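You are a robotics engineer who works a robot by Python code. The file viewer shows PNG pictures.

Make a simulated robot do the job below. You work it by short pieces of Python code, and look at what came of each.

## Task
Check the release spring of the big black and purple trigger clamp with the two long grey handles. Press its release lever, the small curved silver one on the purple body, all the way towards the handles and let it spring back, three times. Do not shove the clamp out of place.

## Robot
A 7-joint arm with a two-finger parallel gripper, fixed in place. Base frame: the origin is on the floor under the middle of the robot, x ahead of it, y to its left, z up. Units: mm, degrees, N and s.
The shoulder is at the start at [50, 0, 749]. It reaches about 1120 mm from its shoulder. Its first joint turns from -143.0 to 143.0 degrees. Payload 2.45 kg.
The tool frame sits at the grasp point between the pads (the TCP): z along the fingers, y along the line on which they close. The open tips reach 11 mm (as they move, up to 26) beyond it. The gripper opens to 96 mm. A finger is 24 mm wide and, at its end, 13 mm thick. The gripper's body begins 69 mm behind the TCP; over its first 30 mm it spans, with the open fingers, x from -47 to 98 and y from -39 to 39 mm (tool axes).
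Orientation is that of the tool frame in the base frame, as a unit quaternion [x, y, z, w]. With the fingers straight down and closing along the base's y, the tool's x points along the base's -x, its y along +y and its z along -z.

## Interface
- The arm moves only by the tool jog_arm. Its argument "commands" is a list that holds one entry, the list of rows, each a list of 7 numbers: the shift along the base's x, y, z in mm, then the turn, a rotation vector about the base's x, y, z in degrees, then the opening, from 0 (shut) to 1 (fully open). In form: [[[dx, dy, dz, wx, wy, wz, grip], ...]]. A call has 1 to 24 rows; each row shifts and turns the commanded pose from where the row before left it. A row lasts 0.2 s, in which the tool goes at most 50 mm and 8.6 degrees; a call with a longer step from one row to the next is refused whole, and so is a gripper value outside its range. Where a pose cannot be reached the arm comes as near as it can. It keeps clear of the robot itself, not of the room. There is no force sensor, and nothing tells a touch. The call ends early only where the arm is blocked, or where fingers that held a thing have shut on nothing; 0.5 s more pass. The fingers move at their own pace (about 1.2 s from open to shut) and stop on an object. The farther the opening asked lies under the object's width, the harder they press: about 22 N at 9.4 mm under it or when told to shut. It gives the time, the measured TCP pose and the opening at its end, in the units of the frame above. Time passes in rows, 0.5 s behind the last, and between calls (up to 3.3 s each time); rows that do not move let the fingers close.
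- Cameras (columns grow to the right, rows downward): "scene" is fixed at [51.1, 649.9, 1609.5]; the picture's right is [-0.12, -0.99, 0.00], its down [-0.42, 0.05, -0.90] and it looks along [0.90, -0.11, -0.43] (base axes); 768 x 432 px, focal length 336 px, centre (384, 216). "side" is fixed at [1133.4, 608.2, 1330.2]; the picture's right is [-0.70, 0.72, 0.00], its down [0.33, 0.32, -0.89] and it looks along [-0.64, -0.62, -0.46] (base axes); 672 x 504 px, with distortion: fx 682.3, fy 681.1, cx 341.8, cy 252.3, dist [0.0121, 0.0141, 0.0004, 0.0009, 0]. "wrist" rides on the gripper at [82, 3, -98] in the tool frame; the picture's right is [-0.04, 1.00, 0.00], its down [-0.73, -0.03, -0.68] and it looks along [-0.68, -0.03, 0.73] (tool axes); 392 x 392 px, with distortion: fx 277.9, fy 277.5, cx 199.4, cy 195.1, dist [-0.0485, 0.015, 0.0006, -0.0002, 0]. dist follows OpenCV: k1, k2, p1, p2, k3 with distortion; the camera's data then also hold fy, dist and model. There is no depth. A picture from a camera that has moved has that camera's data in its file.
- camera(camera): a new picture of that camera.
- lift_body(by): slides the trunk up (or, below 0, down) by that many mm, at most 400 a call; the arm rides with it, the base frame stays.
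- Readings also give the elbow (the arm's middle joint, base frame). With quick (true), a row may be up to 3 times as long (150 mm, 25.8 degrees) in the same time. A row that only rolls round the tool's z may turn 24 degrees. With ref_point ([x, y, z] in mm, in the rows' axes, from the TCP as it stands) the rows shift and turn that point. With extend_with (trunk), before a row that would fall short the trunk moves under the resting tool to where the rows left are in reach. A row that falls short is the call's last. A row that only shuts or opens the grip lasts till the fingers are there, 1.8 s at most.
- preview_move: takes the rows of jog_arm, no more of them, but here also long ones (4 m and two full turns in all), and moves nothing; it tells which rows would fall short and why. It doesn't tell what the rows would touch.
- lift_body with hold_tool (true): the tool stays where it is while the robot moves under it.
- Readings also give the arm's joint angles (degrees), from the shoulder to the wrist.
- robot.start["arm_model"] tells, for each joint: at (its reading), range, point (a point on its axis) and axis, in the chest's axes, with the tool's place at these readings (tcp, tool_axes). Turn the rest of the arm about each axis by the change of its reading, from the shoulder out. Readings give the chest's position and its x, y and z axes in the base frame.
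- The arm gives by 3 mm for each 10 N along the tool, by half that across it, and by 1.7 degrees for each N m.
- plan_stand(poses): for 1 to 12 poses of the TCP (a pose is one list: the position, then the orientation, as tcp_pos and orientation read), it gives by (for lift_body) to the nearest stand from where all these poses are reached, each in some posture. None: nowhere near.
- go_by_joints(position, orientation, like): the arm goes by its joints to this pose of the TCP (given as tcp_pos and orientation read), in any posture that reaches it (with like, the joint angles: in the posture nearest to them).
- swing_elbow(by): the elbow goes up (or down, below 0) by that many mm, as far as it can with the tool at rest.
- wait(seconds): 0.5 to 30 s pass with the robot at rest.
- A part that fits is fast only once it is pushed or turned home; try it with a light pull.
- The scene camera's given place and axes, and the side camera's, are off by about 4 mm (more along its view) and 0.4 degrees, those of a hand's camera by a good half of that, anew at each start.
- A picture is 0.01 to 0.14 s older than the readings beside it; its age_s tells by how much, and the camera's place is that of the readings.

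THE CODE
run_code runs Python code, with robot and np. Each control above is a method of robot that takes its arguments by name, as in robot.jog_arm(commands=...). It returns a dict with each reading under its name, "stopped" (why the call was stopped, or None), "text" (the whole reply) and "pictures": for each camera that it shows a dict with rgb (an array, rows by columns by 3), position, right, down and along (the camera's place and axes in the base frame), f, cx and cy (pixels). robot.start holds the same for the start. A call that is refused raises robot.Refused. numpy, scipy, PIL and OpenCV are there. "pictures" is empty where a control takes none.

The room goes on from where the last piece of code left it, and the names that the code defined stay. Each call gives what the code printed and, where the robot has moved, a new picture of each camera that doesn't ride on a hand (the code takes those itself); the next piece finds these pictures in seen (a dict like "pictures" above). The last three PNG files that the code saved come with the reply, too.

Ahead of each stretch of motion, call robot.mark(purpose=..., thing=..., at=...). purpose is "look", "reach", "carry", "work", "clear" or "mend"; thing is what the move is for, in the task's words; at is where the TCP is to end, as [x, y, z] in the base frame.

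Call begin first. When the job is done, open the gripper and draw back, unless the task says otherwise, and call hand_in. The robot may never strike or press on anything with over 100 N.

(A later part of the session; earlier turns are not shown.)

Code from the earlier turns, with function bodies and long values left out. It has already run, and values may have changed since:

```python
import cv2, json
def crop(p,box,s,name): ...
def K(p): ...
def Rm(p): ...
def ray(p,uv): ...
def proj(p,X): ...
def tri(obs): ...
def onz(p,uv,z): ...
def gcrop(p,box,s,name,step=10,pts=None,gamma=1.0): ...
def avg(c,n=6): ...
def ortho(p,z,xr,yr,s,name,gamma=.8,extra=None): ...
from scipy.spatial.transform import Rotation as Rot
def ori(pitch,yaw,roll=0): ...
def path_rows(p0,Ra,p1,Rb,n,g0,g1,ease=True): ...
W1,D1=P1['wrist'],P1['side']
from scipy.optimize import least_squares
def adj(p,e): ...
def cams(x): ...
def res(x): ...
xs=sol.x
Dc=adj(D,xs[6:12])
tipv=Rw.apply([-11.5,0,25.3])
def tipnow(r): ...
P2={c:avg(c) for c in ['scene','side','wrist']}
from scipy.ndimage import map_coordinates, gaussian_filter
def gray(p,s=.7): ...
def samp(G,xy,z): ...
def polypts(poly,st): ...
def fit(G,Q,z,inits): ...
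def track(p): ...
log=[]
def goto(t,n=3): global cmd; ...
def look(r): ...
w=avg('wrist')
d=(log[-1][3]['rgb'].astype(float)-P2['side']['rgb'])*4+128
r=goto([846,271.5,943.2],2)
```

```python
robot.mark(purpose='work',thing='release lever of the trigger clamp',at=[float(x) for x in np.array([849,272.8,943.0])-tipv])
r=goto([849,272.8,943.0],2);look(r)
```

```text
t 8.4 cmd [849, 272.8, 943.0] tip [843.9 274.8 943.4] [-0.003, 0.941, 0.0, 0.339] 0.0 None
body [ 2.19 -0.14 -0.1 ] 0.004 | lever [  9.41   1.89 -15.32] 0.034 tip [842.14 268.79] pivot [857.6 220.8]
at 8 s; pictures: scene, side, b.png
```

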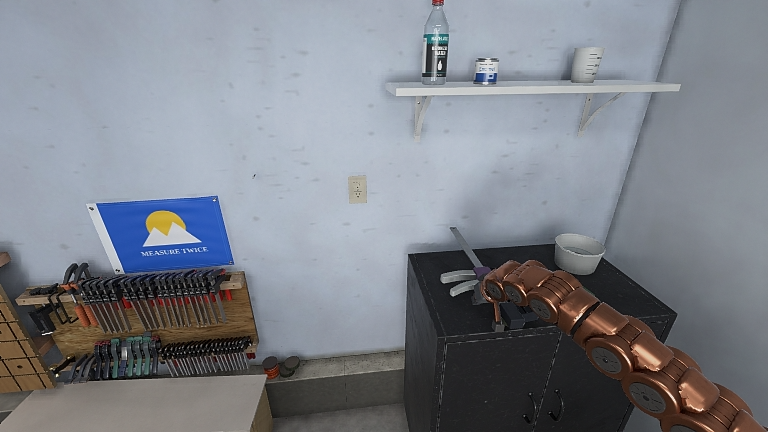

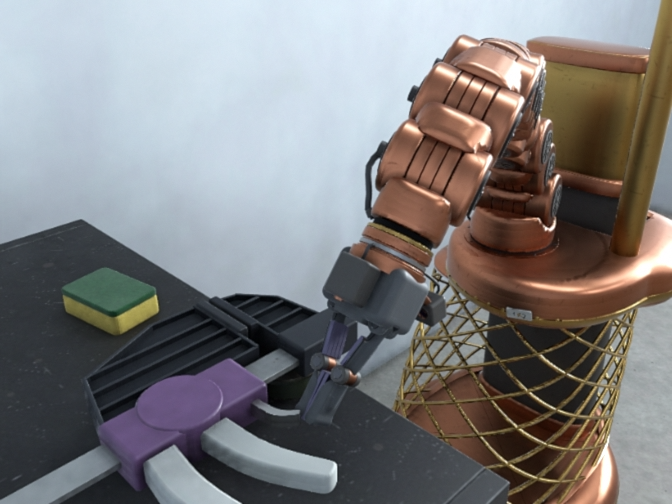

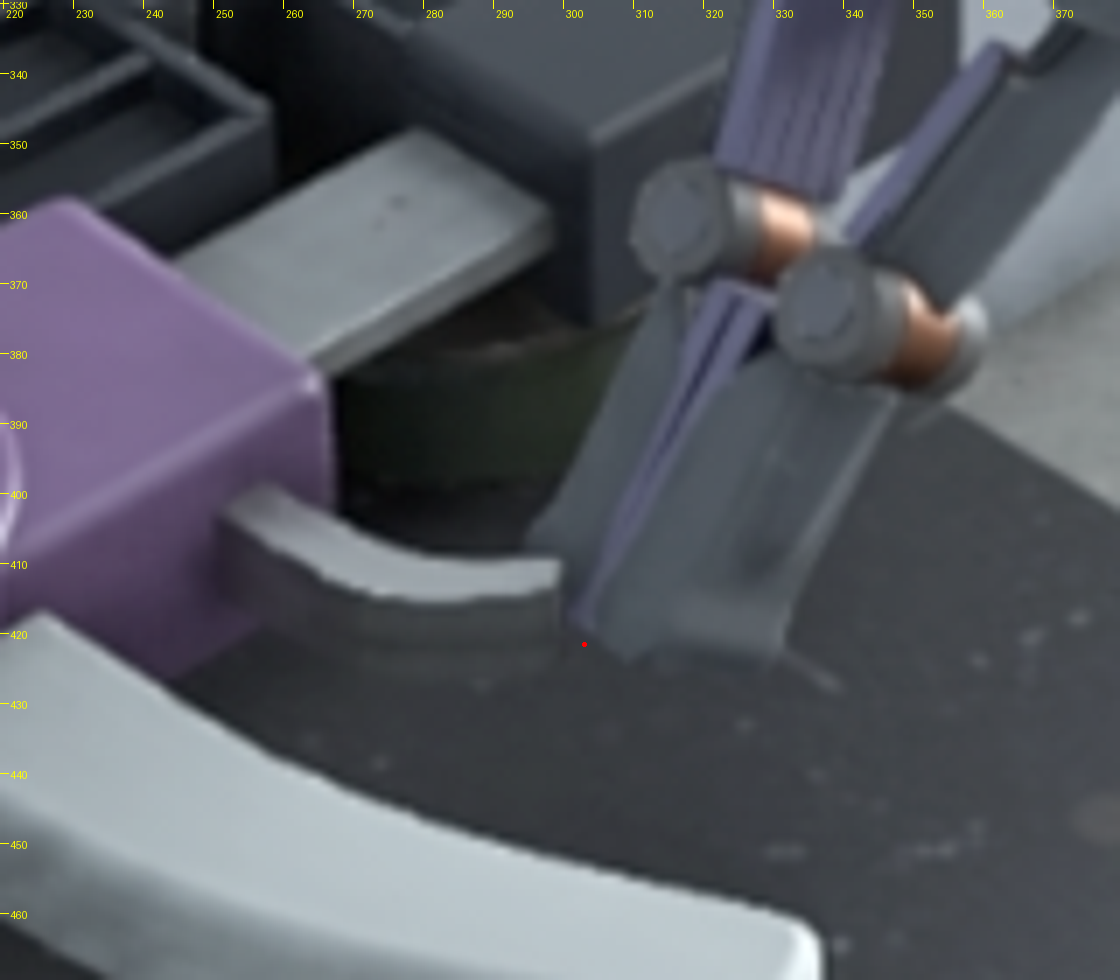

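```python
def ecc(pa,pb,poly,mode=cv2.MOTION_TRANSLATION,init=(0,0)):
    Q=polypts(poly,1.0);Ga,Gb=gray(pa,.8),gray(pb,.8)
    t=map_coordinates(Ga,[Q[:,1],Q[:,0]],order=3,prefilter=False);t=(t-t.mean())/t.std()
    def f(x):
        v=map_coordinates(Gb,[Q[:,1]+x[1]-100,Q[:,0]+x[0]-100],order=3,prefilter=False);return (v-v.mean())/v.std()-t
    s=least_squares(f,np.array(init,float)+100,diff_step=1e-4,loss='soft_l1',f_scale=.3);return s.x-100
def px2mm(uv,d,z):
    o,v=ray(Dc,uv);a=o+v*(z-o[2])/v[2];o,v=ray(Dc,np.array(uv)+d);b=o+v*(z-o[2])/v[2];return (b-a)[:2].round(2)
FP=polypts([(722,130),(722,205),(800,222),(822,222),(822,182),(792,182),(792,110),(760,110)],1.5)
ref=P2['side'];c0=np.array([825,267,944.])
kn=[(319,338),(335,338),(372,358),(368,376),(350,374),(335,400),(312,398),(322,362)]
def full(e):
    c,t,o,p=e
    ini=(proj(Dc,t+[-30,0,35])-proj(Dc,np.array([824,267.3,945])+[-30,0,35]))[0]
    d=ecc(ref,p,kn,init=ini)
    xf=fit(gray(p),FP,955,[[0,0,0]])
    print('cmd',(c-c0).round(1),'read',(t-c0).round(1),'finger',px2mm((340,362),d,972),'fixed jaw',xf[0].round(2),'body',o[0].round(2),'lever',o[1].round(2))
for e in log: full(e)
d=(log[-1][3]['rgb'].astype(float)-log[-2][3]['rgb'])*4+128
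crop({'rgb':d.clip(0,255).astype(np.uint8)},(0,270,400,504),3,'c.png')
d=(log[-2][3]['rgb'].astype(float)-log[-3][3]['rgb'])*4+128
crop({'rgb':d.clip(0,255).astype(np.uint8)},(0,270,400,504),3,'b.png')
w4=avg('wrist');gcrop(w4,(40,60,300,260),5,'a.png',step=20,gamma=.8)
```

```text
cmd [13.   3.  -0.5] read [ 9.6  4.4 -0.1] finger [9.45 3.4 ] fixed jaw [ 0.02  0.37 -0.2 ] body [ 0.32  0.2  -0.2 ] lever [ 2.66  1.22 -4.52]
cmd [13.   3.  -0.5] read [ 9.6  4.4 -0.1] finger [9.45 3.4 ] fixed jaw [ 0.02  0.37 -0.2 ] body [ 0.32  0.2  -0.2 ] lever [ 2.66  1.22 -4.52]
cmd [17.   3.3 -0.7] read [14.1  5.3 -0.7] finger [12.7   4.45] fixed jaw [ 0.02  0.25 -0.14] body [ 0.32  0.01 -0.14] lever [ 5.01  1.75 -9.28]
cmd [21.   4.5 -0.8] read [16.7  6.5  0.9] finger [16.3   5.66] fixed jaw [ 0.05  0.01 -0.09] body [ 0.53 -0.32 -0.01] lever [  7.39   1.88 -14.03]
cmd [24.   5.8 -1. ] read [18.9  7.8 -0.6] finger [18.29  6.06] fixed jaw [ 0.06  0.16 -0.18] body [ 2.19 -0.14 -0.1 ] lever [  9.41   1.89 -15.32]
at 8 s; pictures: c.png, b.png, a.png
```

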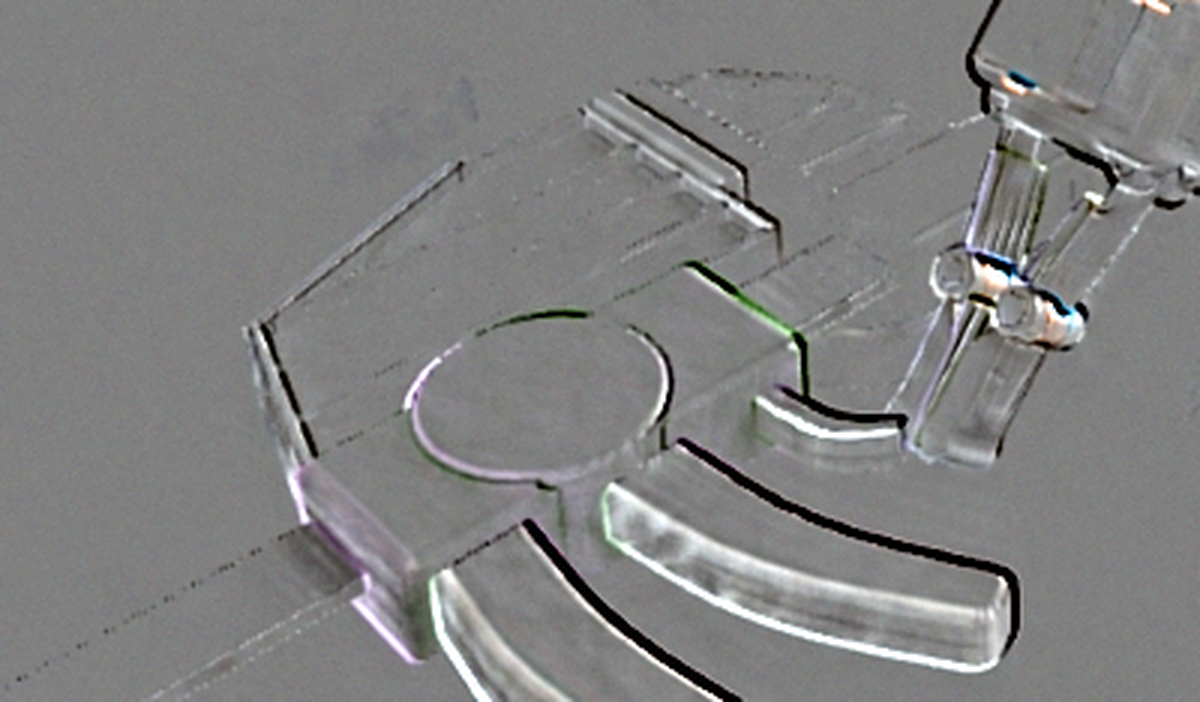

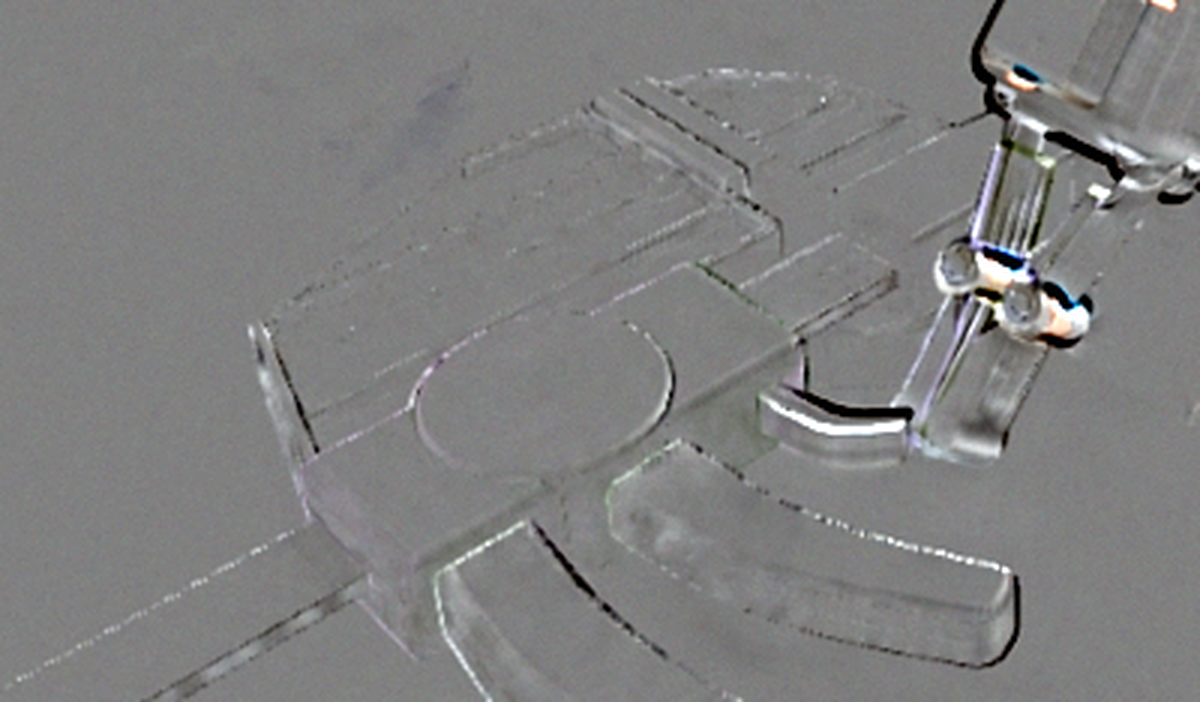

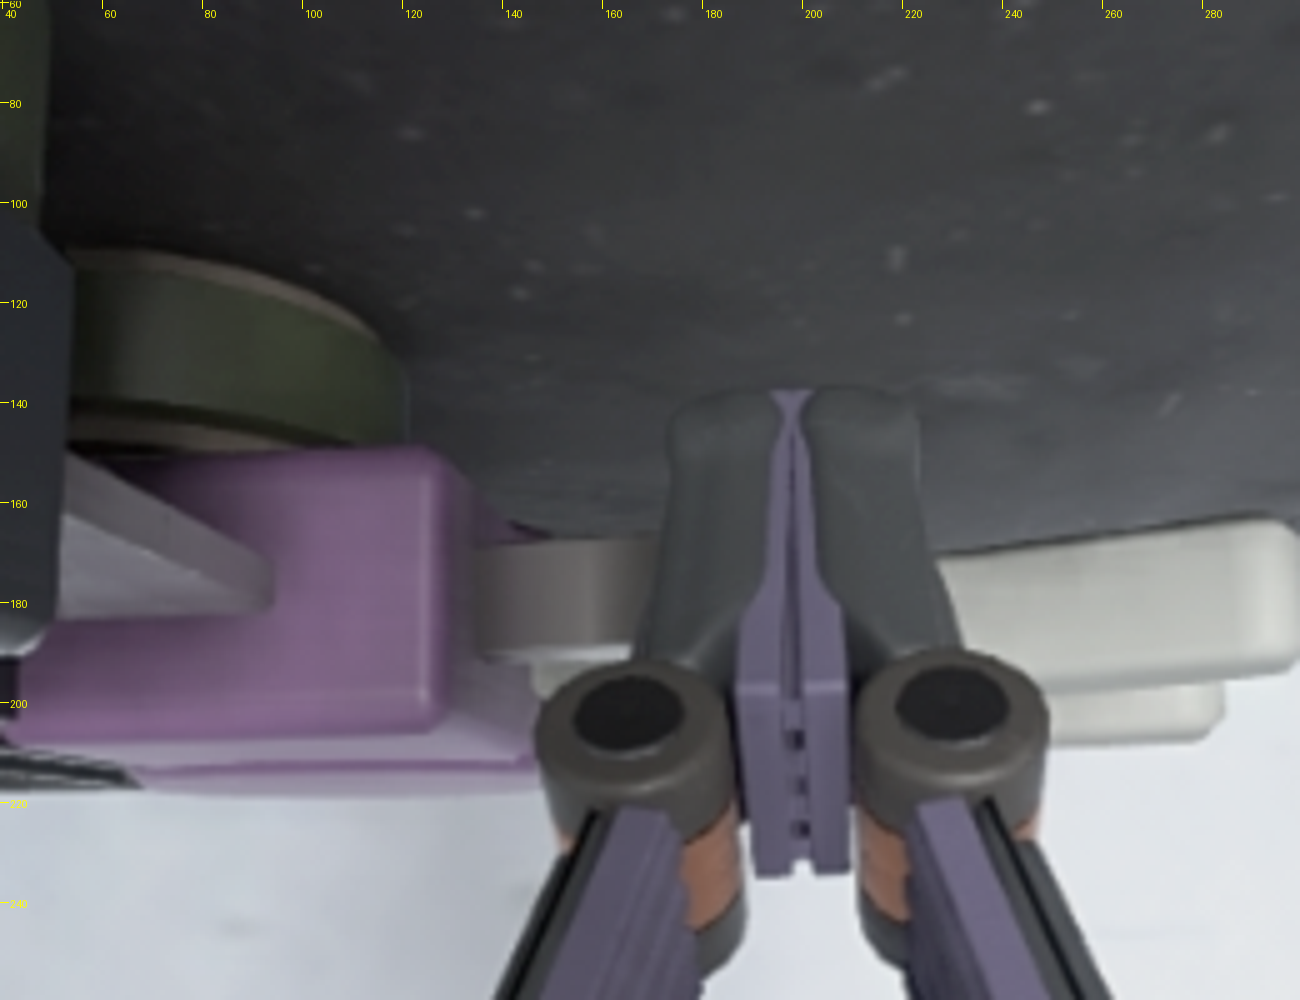

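```python
REST=[828,267,944]
robot.mark(purpose='work',thing='release lever of the trigger clamp (let it spring back)',at=[float(x) for x in np.array(REST)-tipv])
r=goto(REST,4);look(r);full(log[-1])
```

```text
t 9.6 cmd [828, 267, 944] tip [828.1 267.4 943.2] [-0.001, 0.939, 0.0, 0.343] 0.0 None
body [ 2.45 -0.06 -0.16] 0.002 | lever [ 2.74 -0.03 -0.52] 0.009 tip [832.82 263.12] pivot None
cmd [3. 0. 0.] read [ 3.1  0.4 -0.8] finger [ 4.17 -0.59] fixed jaw [ 0.03  0.25 -0.17] body [ 2.45 -0.06 -0.16] lever [ 2.74 -0.03 -0.52]
at 10 s; pictures: scene, side, b.png
```

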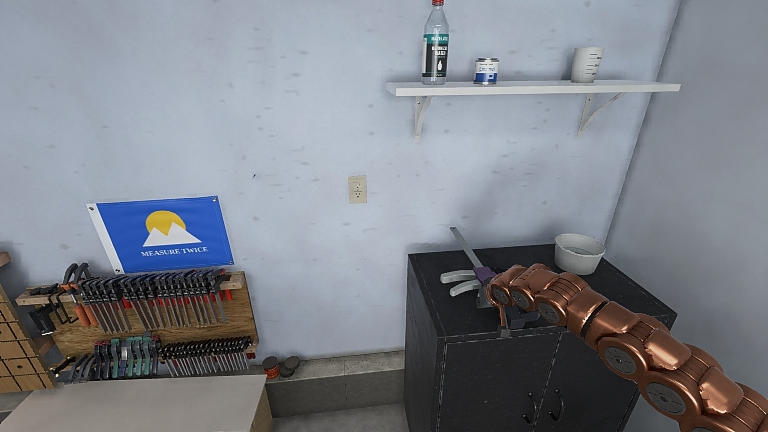

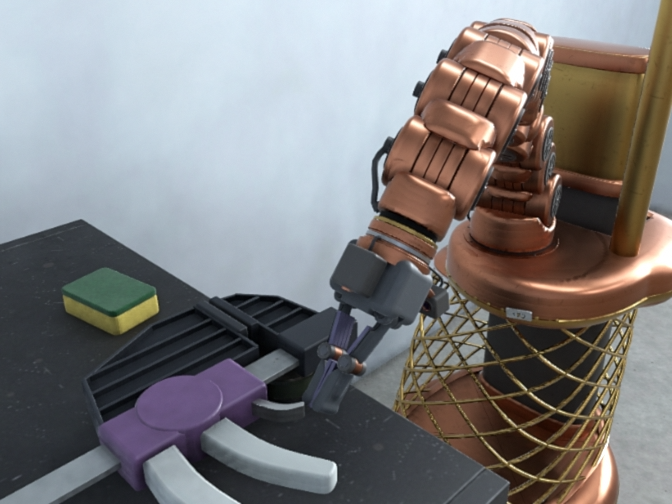

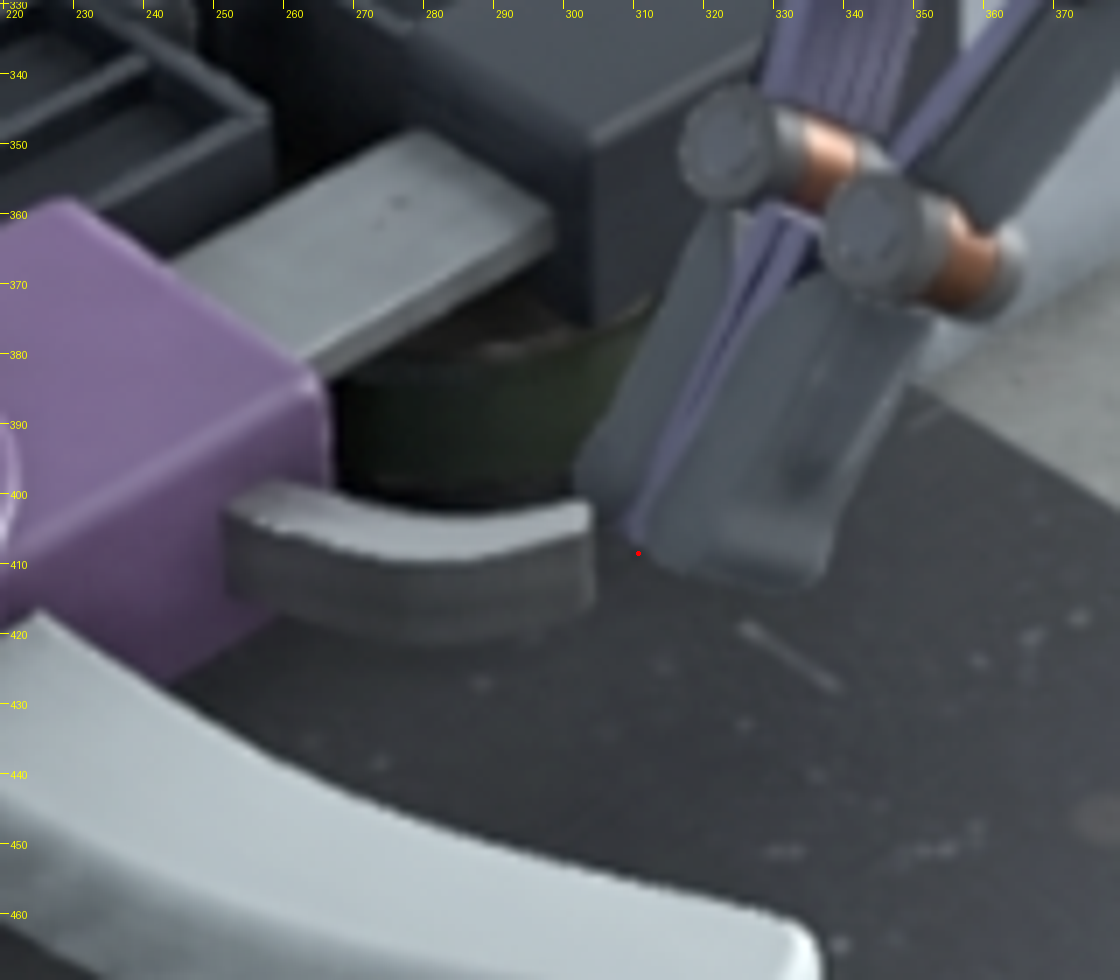

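```python
END=[849.6,273.0,943.0]
robot.mark(purpose='work',thing='release lever of the trigger clamp',at=[float(x) for x in np.array(END)-tipv])
r=goto(END,5);look(r);full(log[-1])
```

```text
t 10.7 cmd [849.6, 273.0, 943.0] tip [844.7 275.2 943.8] [-0.002, 0.941, 0.0, 0.338] 0.0 None
body [ 2.53 -0.22 -0.07] 0.004 | lever [  9.3    1.89 -14.24] 0.029 tip [841.8  268.55] pivot [858.1 218.5]
cmd [24.6  6.  -1. ] read [19.7  8.2 -0.2] finger [18.4   6.88] fixed jaw [ 0.06  0.19 -0.16] body [ 2.53 -0.22 -0.07] lever [  9.3    1.89 -14.24]
at 11 s; pictures: scene, side, b.png
```

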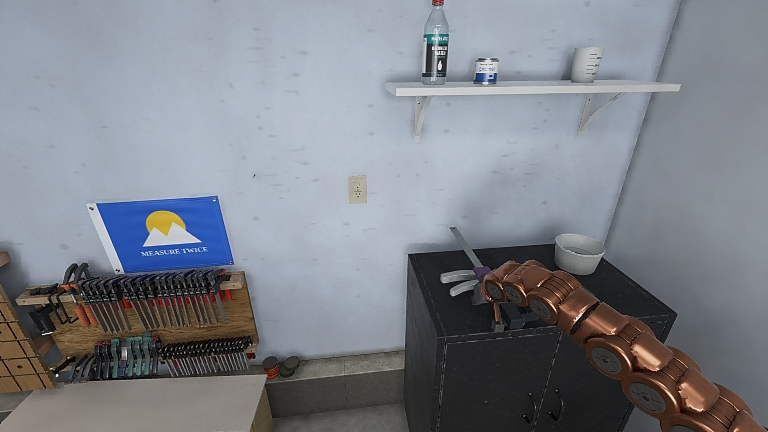

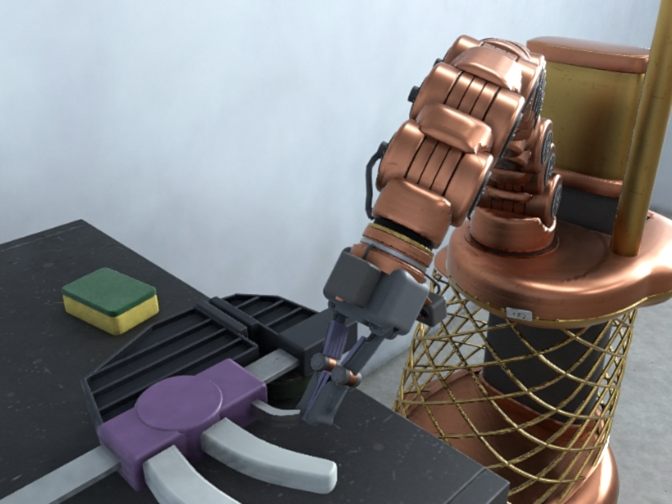

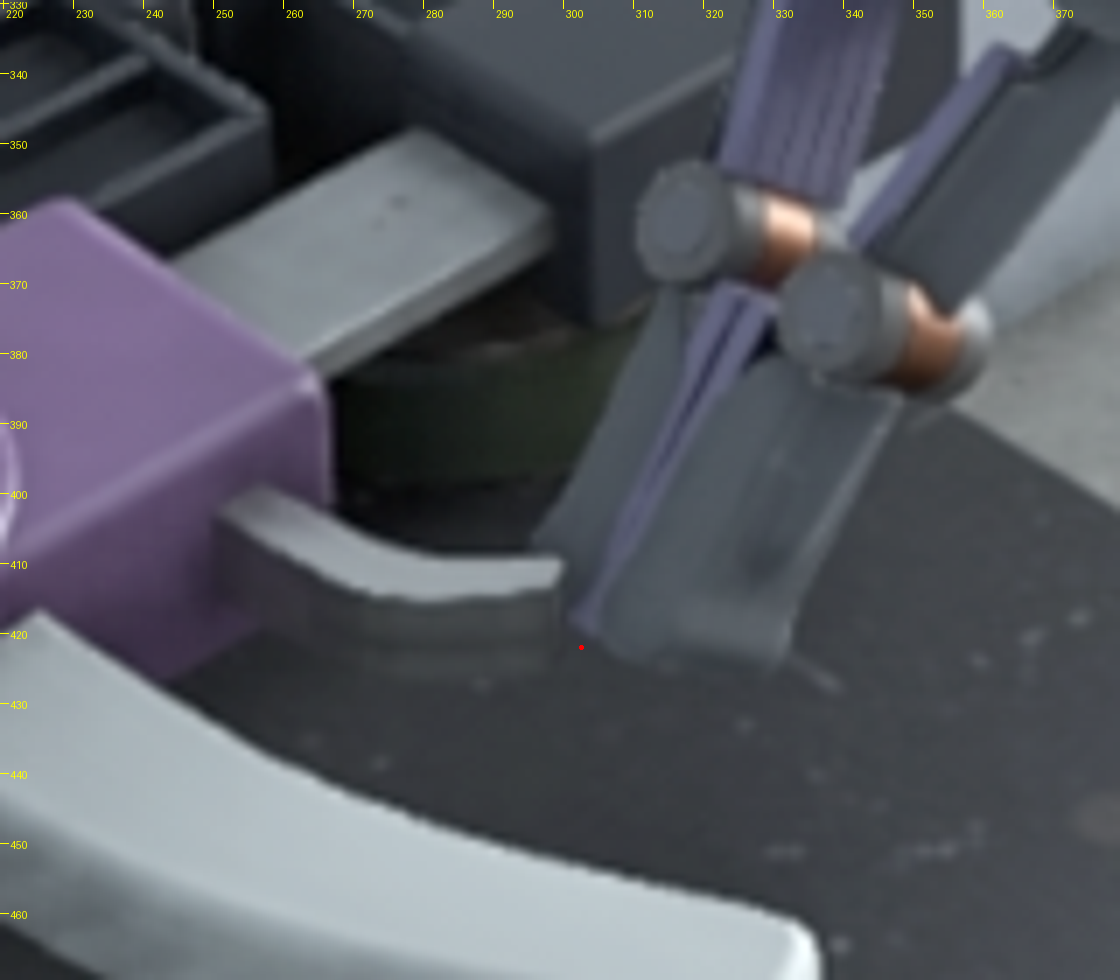

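```python
print(r['text'])
look(r);full(log[-1])
rr=robot.camera(camera='wrist');print({k:v for k,v in rr.items() if k!='pictures'});print(rr['pictures']['wrist']['position'],w4['position'])
```

```text
time_s: 10.7
tcp_pos: [819.7, 275.1, 956.0]
orientation: [-0.002, 0.941, 0.0, 0.338]
opening: 0.0
joint angles: [-15.5, 19.2, -6.1, 5.1, -11.9, 22.0, 29.2]
elbow: [448.9, 179.4, 1141.7]
joints allow a turn about the tool's z of: [160.0, -200.0]
trunk travel left (down, up): [-409.0, 231.0]
chest position: [-0.2, -0.1, 832.8]
chest axes: [[1.0, 0.0005, 0.0005], [-0.0005, 1.0, -0.0003], [-0.0005, 0.0003, 1.0]]
body [ 2.53 -0.22 -0.07] 0.004 | lever [  9.3    1.9  -14.24] 0.03 tip [841.8  268.55] pivot [858.1 218.5]
cmd [24.6  6.  -1. ] read [19.7  8.2 -0.2] finger [18.4   6.88] fixed jaw [ 0.06  0.19 -0.16] body [ 2.53 -0.22 -0.07] lever [  9.3    1.9  -14.24]
{'stopped': None, 'text': 'taken', 'taken': ''}
[694.5 277.8 979.5] [693.5 276.8 979.7]
at 11 s; pictures: b.png
```

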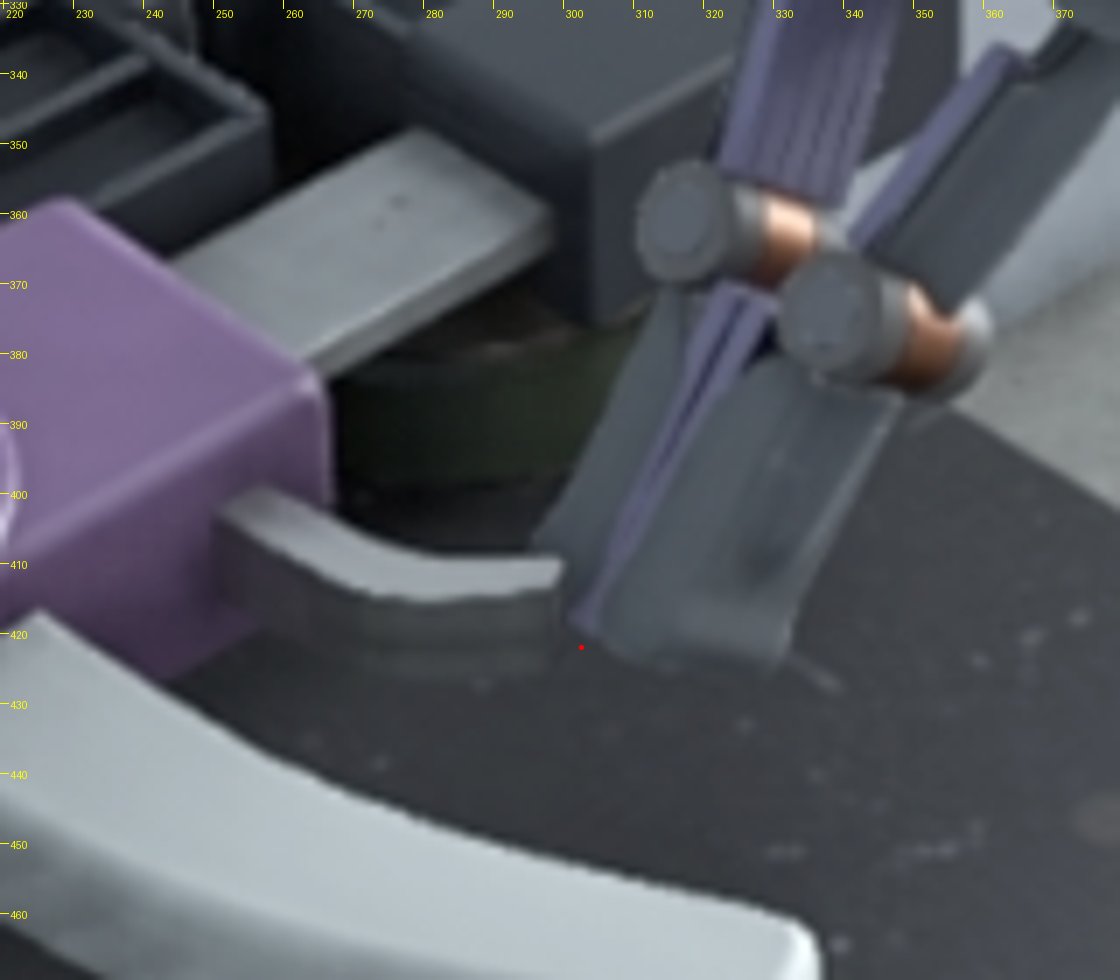

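```python
END=[851.1,273.8,942.8]
robot.mark(purpose='work',thing='release lever of the trigger clamp',at=[float(x) for x in np.array(END)-tipv])
r=goto(END,2);print(r['text']);look(r);full(log[-1])
```

```text
t 11.3 cmd [851.1, 273.8, 942.8] tip [845.9 274.8 943.6] [-0.002, 0.941, 0.0, 0.338] 0.0 None
time_s: 11.3
tcp_pos: [820.9, 274.7, 955.8]
orientation: [-0.002, 0.941, 0.0, 0.338]
opening: 0.0
joint angles: [-15.5, 19.4, -6.1, 4.9, -11.9, 22.1, 29.1]
elbow: [448.0, 177.9, 1140.8]
joints allow a turn about the tool's z of: [160.0, -200.0]
trunk travel left (down, up): [-409.0, 231.0]
chest position: [-0.9, 0.2, 833.7]
chest axes: [[1.0, 0.0001, 0.0008], [-0.0001, 1.0, -0.0002], [-0.0008, 0.0002, 1.0]]
body [ 2.99  0.07 -0.21] 0.005 | lever [ 10.05   2.48 -14.93] 0.025 tip [842.7 269.3] pivot [860.4 217.7]
cmd [26.1  6.8 -1.2] read [20.9  7.8 -0.4] finger [19.99  7.42] fixed jaw [ 0.07  0.38 -0.28] body [ 2.99  0.07 -0.21] lever [ 10.05   2.48 -14.93]
at 11 s; pictures: scene, side, b.png
```

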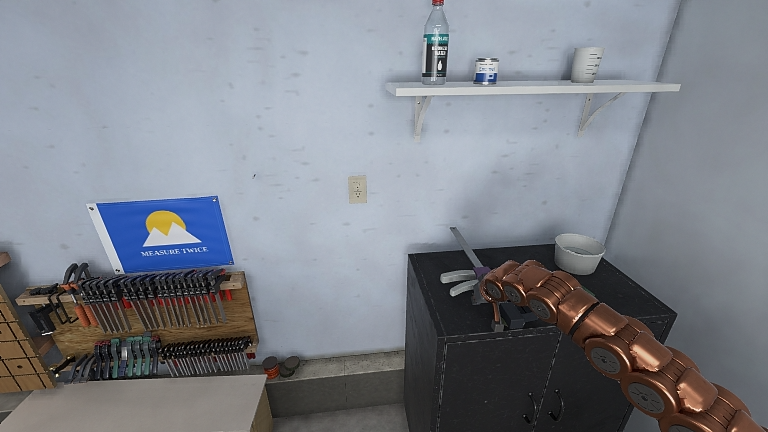

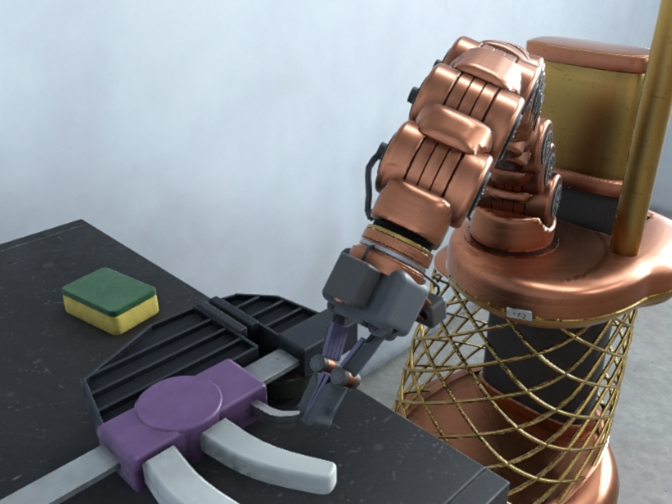

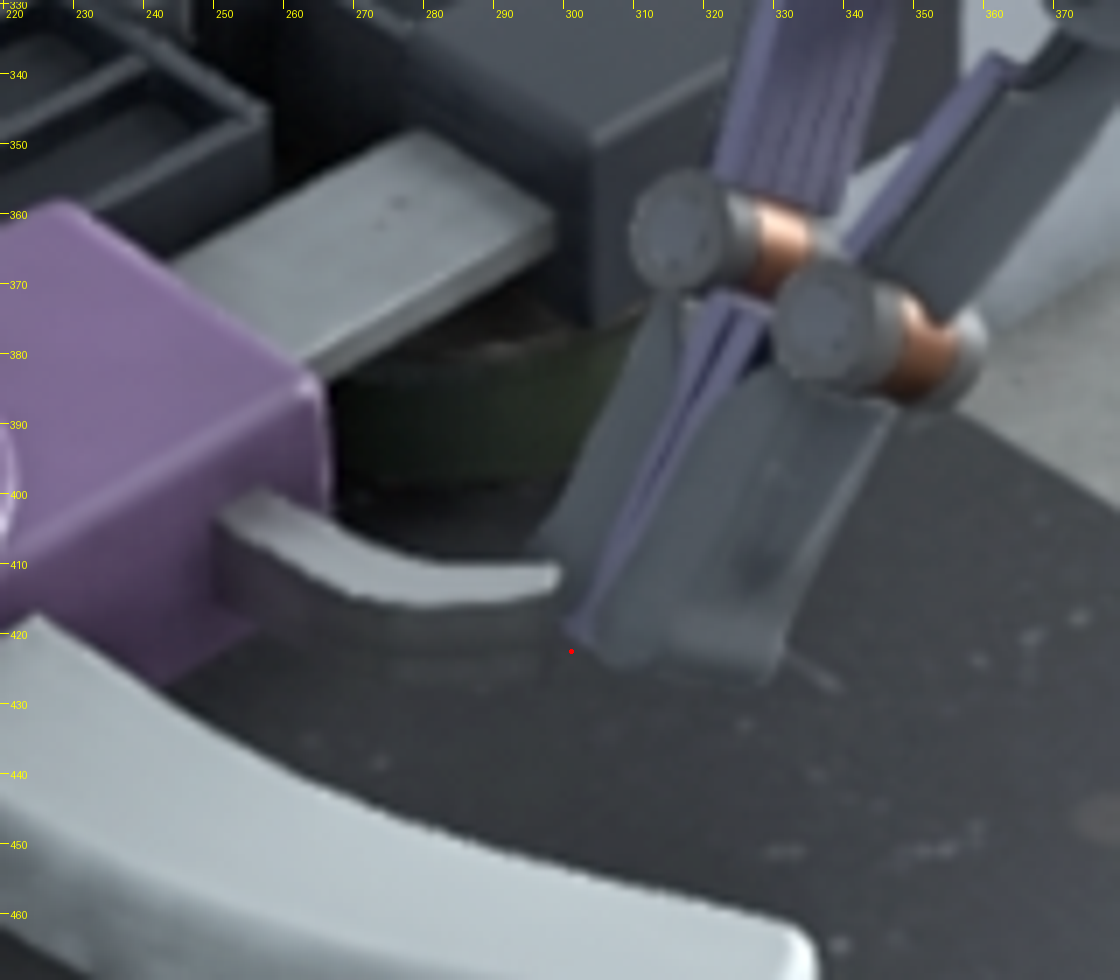

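```python
def pori(th,side,yaw):
    # closing axis along base x (tool y = +x, tool x = +y), pitched by th, leaning sideways about the closing axis
    B=Rot.from_matrix(np.array([[0,1,0],[1,0,0],[0,0,-1.]]).T)
    return Rot.from_euler('z',yaw,degrees=True)*Rot.from_euler('y',-th,degrees=True)*Rot.from_euler('x',side,degrees=True)*B
for yaw,c in ((0,[874,266,950]),(15,[872,275,950])):
  for side in (0,15,25,35,45):
    out=[]
    for th in (12,16,20,24,28,32):
        R=pori(th,side,yaw)
        out.append((th,robot.plan_stand(poses=[[*map(float,c),*map(float,R.as_quat())]])['text']))
    print(yaw,side,R.apply([0,0,1]).round(2),out)
# table height from marks seen by side and wrist cameras
W1c=adj(W1,xs[12:18])
print(tri([(Dc,(326,419)),(W1c,(177,51))]),tri([(Dc,(339,427.5)),(W1c,(200.5,49.8))]),tri([(Dc,(378,447)),(W1c,(257.5,41))]))
print(tri([(Dc,(335,460.5)),(W1c,(271,146.5))]))
ortho(adj(log[-3][3],xs[6:12]),953.5,(800,990),(210,360),6,'a.png')
```

```text
0 0 [ 0.53  0.   -0.85] [(12, 'by: None'), (16, 'by: None'), (20, 'by: None'), (24, 'by: None'), (28, 'by: None'), (32, 'by: 200.0')]
0 15 [ 0.51  0.26 -0.82] [(12, 'by: None'), (16, 'by: None'), (20, 'by: None'), (24, 'by: None'), (28, 'by: 200.0'), (32, 'by: 200.0')]
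0 25 [ 0.48  0.42 -0.77] [(12, 'by: None'), (16, 'by: None'), (20, 'by: None'), (24, 'by: None'), (28, 'by: 200.0'), (32, 'by: 200.0')]
0 35 [ 0.43  0.57 -0.69] [(12, 'by: None'), (16, 'by: None'), (20, 'by: None'), (24, 'by: None'), (28, 'by: 200.0'), (32, 'by: 200.0')]
0 45 [ 0.37  0.71 -0.6 ] [(12, 'by: None'), (16, 'by: None'), (20, 'by: None'), (24, 'by: None'), (28, 'by: 200.0'), (32, 'by: 200.0')]
15 0 [ 0.51  0.14 -0.85] [(12, 'by: None'), (16, 'by: None'), (20, 'by: None'), (24, 'by: None'), (28, 'by: None'), (32, 'by: 200.0')]
15 15 [ 0.43  0.38 -0.82] [(12, 'by: None'), (16, 'by: None'), (20, 'by: None'), (24, 'by: None'), (28, 'by: None'), (32, 'by: 200.0')]
15 25 [ 0.35  0.53 -0.77] [(12, 'by: None'), (16, 'by: None'), (20, 'by: None'), (24, 'by: None'), (28, 'by: None'), (32, 'by: 200.0')]
15 35 [ 0.27  0.67 -0.69] [(12, 'by: None'), (16, 'by: None'), (20, 'by: None'), (24, 'by: None'), (28, 'by: None'), (32, 'by: None')]
15 45 [ 0.18  0.78 -0.6 ] [(12, 'by: None'), (16, 'by: None'), (20, 'by: None'), (24, 'by: None'), (28, 'by: None'), (32, 'by: None')]
(array([794.4, 250.6, 900.2]), [0.2, 0.2]) (array([794.3, 267.7, 900.4]), [0.2, 0.2]) (array([787.5, 308.8, 899.8]), [0.0, 0.0])
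(array([865. , 332.5, 955.2]), [0.5, 0.5])
at 11 s; pictures: scene, side, a.png
```

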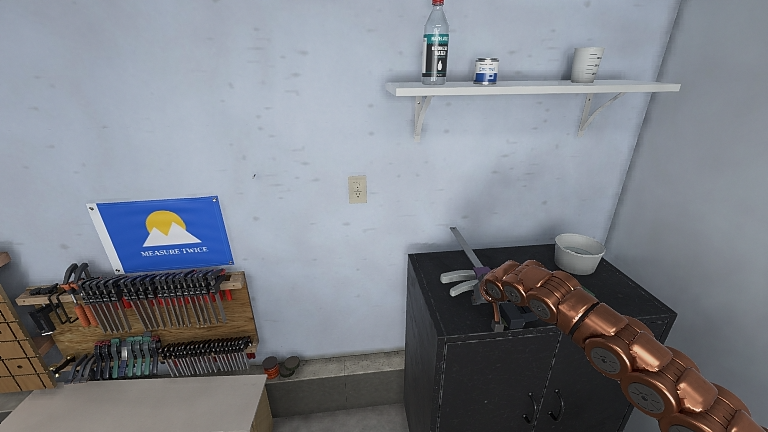

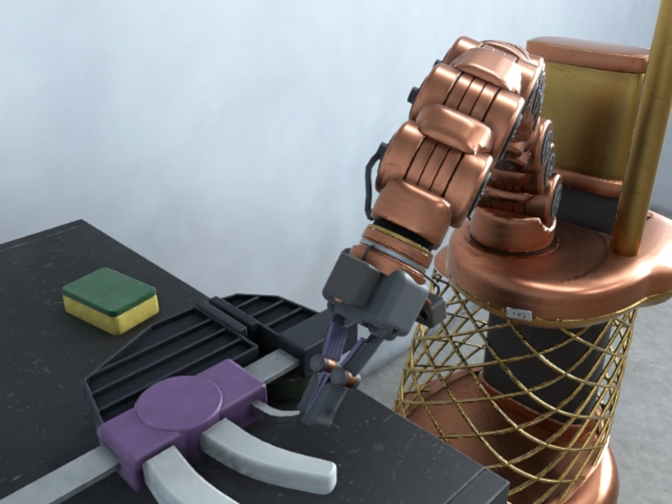

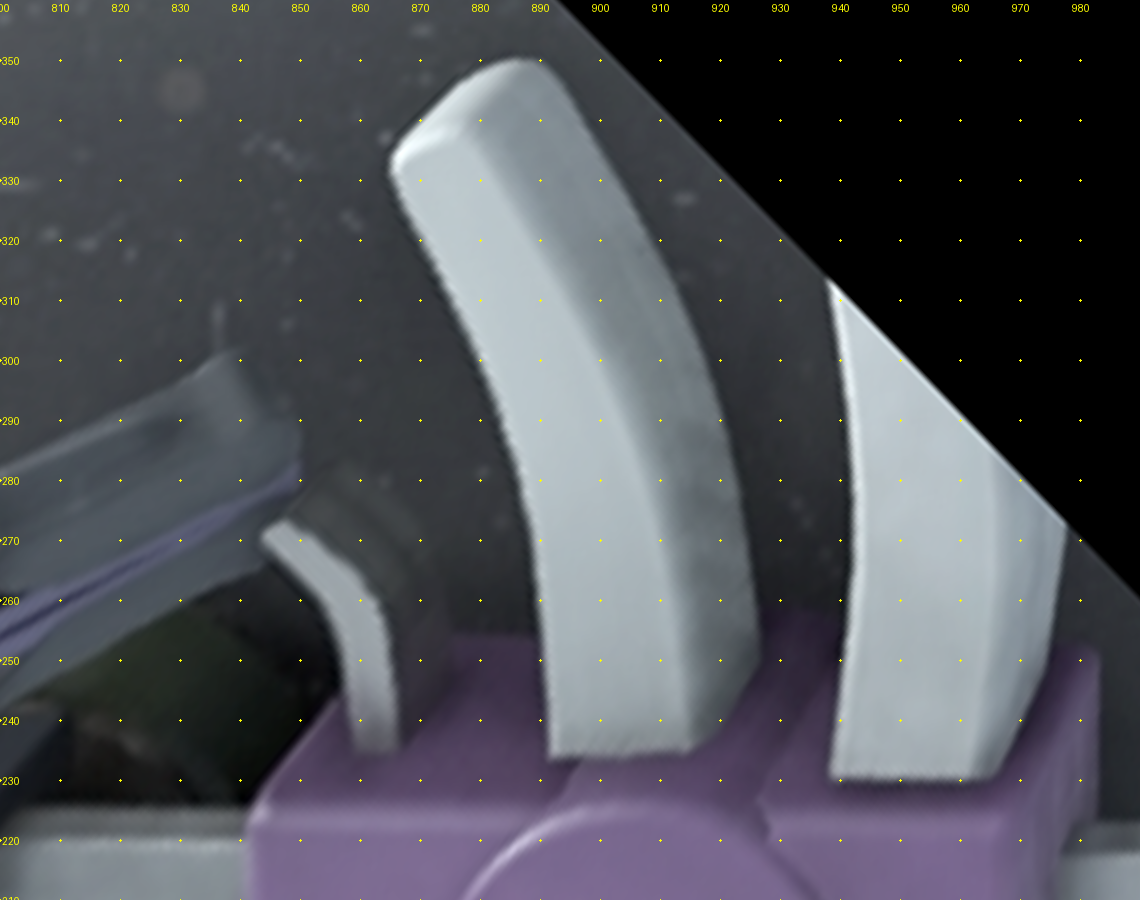

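```python
def sd_poly(P,poly):
    poly=np.array(poly,float);a=poly;b=np.roll(poly,-1,0);e=b-a
    w=P[:,None,:]-a[None];t=np.clip((w*e).sum(-1)/(e*e).sum(-1),0,1)
    d=np.linalg.norm(w-t[...,None]*e,axis=-1).min(1)
    c=((a[None,:,1]>P[:,None,1])!=(b[None,:,1]>P[:,None,1]))&(P[:,None,0]<a[None,:,0]+w[...,1]*e[None,:,0]/np.where(e[:,1]==0,1e-9,e[:,1])[None])
    return np.where(c.sum(1)%2==1,-d,d)
def sd_prism(P,poly,z0,z1):
    a=sd_poly(P[:,:2],poly);b=np.maximum(z0-P[:,2],P[:,2]-z1)
    return np.minimum(np.maximum(a,b),0)+np.hypot(np.maximum(a,0),np.maximum(b,0))
lev0=np.array([(830,262.5),(832.5,267),(840,264.5),(848,260),(855,252),(859,242),(861,233),(853.5,233),(850,243),(846,251),(840,257)])
def lever(an,sl=3.0):
    pv=np.array([856.5,227]);a=np.radians(-an);M=np.array([[np.cos(a),-np.sin(a)],[np.sin(a),np.cos(a)]]);return (lev0-pv)@M.T+pv+[sl,0]
OB={'trigger':([(892,232),(891,255),(888,278),(881,300),(865,332),(878,340),(892,316),(904,294),(911,274),(914,255),(916,232)],935,954),
'handle':([(941,232),(944.5,265),(944.5,290),(938,330),(934,345),(956,350),(968,290),(966,232)],933,956),
'purple':([(846,232.5),(972,232.5),(972,178),(846,178)],926,963),
'jaw':([(812,182),(975,182),(975,100),(812,80)],930,958),
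'block':([(716,219),(790,219),(800,80),(716,150)],928,960),
'bar':([(780,217),(1250,217),(1250,187),(780,187)],940,948),
'roll':([(772+45*np.cos(t),190+45*np.sin(t)) for t in np.linspace(0,6.28,16,endpoint=False)],900,929),
'roll2':([(900+45*np.cos(t),180+45*np.sin(t)) for t in np.linspace(0,6.28,16,endpoint=False)],900,927)}
def Lw(w): return -32+np.sqrt(58**2-(w/2-9)**2)
def boxpts(x,y,z,st=2.5):
    g=[np.linspace(a,b,max(2,int(abs(b-a)/st)+1)) for a,b in (x,y,z)]
    G=np.stack(np.meshgrid(*g,indexing='ij'),-1);m=np.ones(G.shape[:3],bool);m[1:-1,1:-1,1:-1]=False;return G[m]
def finger(w,s,st=2.5):
    L=Lw(w);d=boxpts((-12,12),(w/2,w/2+13),(L-41,L),st)
    k=np.array([w/2+12.3,L-46.6]);t=np.linspace(0,6.28,12,endpoint=False)
    kn=np.array([[x,k[0]+8*np.cos(a),k[1]+8*np.sin(a)] for x in (-13,0,13) for a in t])
    b=np.array([21.3,-78.6]);u=(k-b)/58;n=np.array([u[1],-u[0]])
    pr=np.array([[x,*(b+u*l+n*o)] for x in (-12,0,12) for l in np.linspace(0,50,8) for o in (-11,6)])
    f=np.array([1,s,1]);return d*f,np.r_[kn,pr]*f
BODY=np.r_[boxpts((-47,47),(-39,39),(-150,-69),12),boxpts((60,100),(-20,26),(-125,-75),12)]
def clear(pos,R,w,an,st=2.5):
    out={}
    n,n2=finger(w,-1,st);f,f2=finger(w,1,st)
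    for nm,Q in (('near',n),('far',f),('rest',np.r_[n2,f2,BODY])):
        X=R.apply(Q)+pos;o={k:sd_prism(X,*v).min() for k,v in OB.items()}
        o['lever']=sd_prism(X,lever(an),937,951.5).min();o['table']=X[:,2].min()-900.2
        out[nm]={k:round(float(v),1) for k,v in o.items() if v<22}
    return out
def edgepts(poly,z0,z1):
    poly=np.array(poly,float);o=[]
    for a,b in zip(poly,np.roll(poly,-1,0)):
        for t in np.linspace(0,1,int(np.linalg.norm(b-a))+1,endpoint=False):
            for z in np.linspace(z0,z1,10): o.append([*(a+(b-a)*t),z])
    return np.array(o)
TE=edgepts(*OB['trigger'])
def contacts(pos,R,an,w):
    L=Lw(w);res=[]
    for E,s in ((edgepts(lever(an),937,951.5),-1),(TE,1)):
        Q=R.inv().apply(E-pos);m=(abs(Q[:,0])<=11.5)&(Q[:,2]<=L)&(Q[:,2]>=L-40)
        if not m.any(): res.append(None);continue
        i=np.argmax(s*Q[m,1]);q=Q[m][i];res.append(dict(x=round(q[0],1),y=round(q[1],1),fromtip=round(L-q[2],1),at=E[m][i].round(0).tolist(),deepest=round(L-Q[m&(s*Q[:,1]>s*q[1]-3)][:,2].min(),1)))
    return res
for th,side,yaw,pos in ((28,25,0,[874,264,946]),(25,25,-8,[874,264,946]),(24,35,-8,[874,264,946]),(21,35,-12,[874,264,947]),(27,35,0,[874,264,946])):
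    R=pori(th,side,yaw);pos=np.array(pos,float)
    print((th,side,yaw),R.apply([0,0,1]).round(2),robot.plan_stand(poses=[[*map(float,pos),*map(float,R.as_quat())]])['text'])
    print('  open',clear(pos,R,94,0));print('  shut',clear(pos,R,66,16))
    print('  c0',contacts(pos,R,0,80));print('  c1',contacts(pos,R,16,66))
```

```text
(28, 25, 0) [ 0.43  0.42 -0.8 ] by: 200.0
  open {'near': {'roll': 21.2, 'lever': 6.6, 'table': 3.7}, 'far': {'trigger': 8.0, 'handle': 10.2, 'purple': 18.5}, 'rest': {'purple': 15.0, 'jaw': 12.6, 'block': 20.3, 'bar': 17.1, 'roll': 14.8, 'lever': 16.8}}
  shut {'near': {'purple': 14.1, 'lever': 2.4, 'table': 3.1}, 'far': {'trigger': -3.7, 'handle': 18.2, 'purple': 15.5}, 'rest': {'trigger': 21.6, 'purple': 10.8, 'jaw': 12.6, 'bar': 17.4, 'lever': 15.3}}
  c0 [{'x': np.float64(3.4), 'y': np.float64(-40.4), 'fromtip': np.float64(27.9), 'at': [833.0, 262.0, 937.0], 'deepest': np.float64(31.8)}, {'x': np.float64(-11.3), 'y': np.float64(38.8), 'fromtip': np.float64(9.5), 'at': [914.0, 257.0, 954.0], 'deepest': np.float64(9.5)}]
  c1 [{'x': np.float64(6.6), 'y': np.float64(-30.9), 'fromtip': np.float64(24.6), 'at': [844.0, 268.0, 937.0], 'deepest': np.float64(28.4)}, {'x': np.float64(-11.3), 'y': np.float64(38.8), 'fromtip': np.float64(13.3), 'at': [914.0, 257.0, 954.0], 'deepest': np.float64(13.3)}]
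(25, 25, -8) [ 0.44  0.37 -0.82] by: 200.0
  open {'near': {'lever': 6.7, 'table': 6.1}, 'far': {'trigger': 5.5, 'handle': 9.2, 'purple': 12.6}, 'rest': {'purple': 19.9, 'jaw': 21.0, 'block': 21.4, 'bar': 20.2, 'lever': 15.9}}
  shut {'near': {'purple': 19.8, 'lever': 1.9, 'table': 4.7}, 'far': {'trigger': -5.3, 'handle': 18.3, 'purple': 11.8}, 'rest': {'trigger': 20.0, 'purple': 13.2, 'jaw': 21.0, 'block': 21.4, 'bar': 20.2, 'lever': 14.7}}
  c0 [{'x': np.float64(-2.8), 'y': np.float64(-40.4), 'fromtip': np.float64(28.1), 'at': [833.0, 262.0, 937.0], 'deepest': np.float64(33.4)}, {'x': np.float64(-10.8), 'y': np.float64(41.2), 'fromtip': np.float64(10.6), 'at': [914.0, 251.0, 954.0], 'deepest': np.float64(10.6)}]
  c1 [{'x': np.float64(2.2), 'y': np.float64(-31.5), 'fromtip': np.float64(25.0), 'at': [844.0, 268.0, 937.0], 'deepest': np.float64(30.3)}, {'x': np.float64(-10.8), 'y': np.float64(41.2), 'fromtip': np.float64(14.4), 'at': [914.0, 251.0, 954.0], 'deepest': np.float64(14.4)}]
(24, 35, -8) [ 0.41  0.52 -0.75] by: 200.0
  open {'near': {'lever': 6.5, 'table': 6.3}, 'far': {'trigger': 5.4, 'handle': 8.6, 'purple': 10.3}, 'rest': {'purple': 8.1, 'jaw': 10.3, 'block': 19.4, 'bar': 9.1, 'roll': 18.3, 'lever': 17.2}}
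  shut {'near': {'purple': 17.4, 'lever': 2.2, 'table': 5.2}, 'far': {'trigger': -5.5, 'handle': 18.2, 'purple': 8.5}, 'rest': {'trigger': 16.1, 'purple': 8.1, 'jaw': 10.3, 'block': 19.4, 'bar': 9.1, 'lever': 15.1}}
  c0 [{'x': np.float64(-1.2), 'y': np.float64(-40.6), 'fromtip': np.float64(27.9), 'at': [833.0, 262.0, 937.0], 'deepest': np.float64(32.7)}, {'x': np.float64(-11.4), 'y': np.float64(41.4), 'fromtip': np.float64(13.2), 'at': [914.0, 251.0, 954.0], 'deepest': np.float64(13.2)}]
  c1 [{'x': np.float64(2.6), 'y': np.float64(-31.5), 'fromtip': np.float64(24.1), 'at': [844.0, 268.0, 937.0], 'deepest': np.float64(28.9)}, {'x': np.float64(-11.4), 'y': np.float64(41.4), 'fromtip': np.float64(17.0), 'at': [914.0, 251.0, 954.0], 'deepest': np.float64(17.0)}]
(21, 35, -12) [ 0.41  0.5  -0.76] by: 200.0
  open {'near': {'lever': 6.5, 'table': 9.8}, 'far': {'trigger': 3.8, 'handle': 8.7, 'purple': 7.3}, 'rest': {'purple': 11.6, 'jaw': 14.8, 'block': 18.0, 'bar': 12.6, 'lever': 16.5}}
  shut {'near': {'purple': 20.3, 'lever': 1.2, 'table': 8.0}, 'far': {'trigger': -6.5, 'handle': 18.5, 'purple': 6.8}, 'rest': {'trigger': 15.3, 'purple': 7.0, 'jaw': 14.8, 'block': 18.0, 'bar': 12.6, 'lever': 15.4}}
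  c0 [{'x': np.float64(-5.4), 'y': np.float64(-40.7), 'fromtip': np.float64(26.8), 'at': [833.0, 262.0, 937.0], 'deepest': np.float64(32.9)}, {'x': np.float64(-10.8), 'y': np.float64(42.6), 'fromtip': np.float64(13.7), 'at': [915.0, 248.0, 954.0], 'deepest': np.float64(13.7)}]
  c1 [{'x': np.float64(-0.7), 'y': np.float64(-32.0), 'fromtip': np.float64(23.2), 'at': [844.0, 268.0, 937.0], 'deepest': np.float64(29.4)}, {'x': np.float64(-10.8), 'y': np.float64(42.6), 'fromtip': np.float64(17.5), 'at': [915.0, 248.0, 954.0], 'deepest': np.float64(17.5)}]
(27, 35, 0) [ 0.37  0.57 -0.73] by: 200.0
  open {'near': {'purple': 20.8, 'bar': 20.4, 'roll': 18.6, 'lever': 6.5, 'table': 3.8}, 'far': {'trigger': 7.9, 'handle': 9.4, 'purple': 15.9}, 'rest': {'purple': 3.4, 'jaw': 3.9, 'block': 18.5, 'bar': 6.7, 'roll': 11.3, 'lever': 17.9}}
  shut {'near': {'purple': 11.6, 'lever': 2.0, 'table': 3.6}, 'far': {'trigger': -3.9, 'handle': 18.7, 'purple': 12.0}, 'rest': {'trigger': 17.9, 'purple': 3.4, 'jaw': 3.9, 'bar': 6.7, 'lever': 16.7}}
  c0 [{'x': np.float64(4.8), 'y': np.float64(-40.6), 'fromtip': np.float64(26.6), 'at': [833.0, 262.0, 937.0], 'deepest': np.float64(31.3)}, {'x': np.float64(-11.2), 'y': np.float64(38.9), 'fromtip': np.float64(11.7), 'at': [914.0, 258.0, 954.0], 'deepest': np.float64(11.7)}]
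  c1 [{'x': np.float64(6.9), 'y': np.float64(-31.0), 'fromtip': np.float64(22.9), 'at': [844.0, 268.0, 937.0], 'deepest': np.float64(27.6)}, {'x': np.float64(-11.2), 'y': np.float64(38.9), 'fromtip': np.float64(15.5), 'at': [914.0, 258.0, 954.0], 'deepest': np.float64(15.5)}]
at 11 s; pictures: scene, side
```

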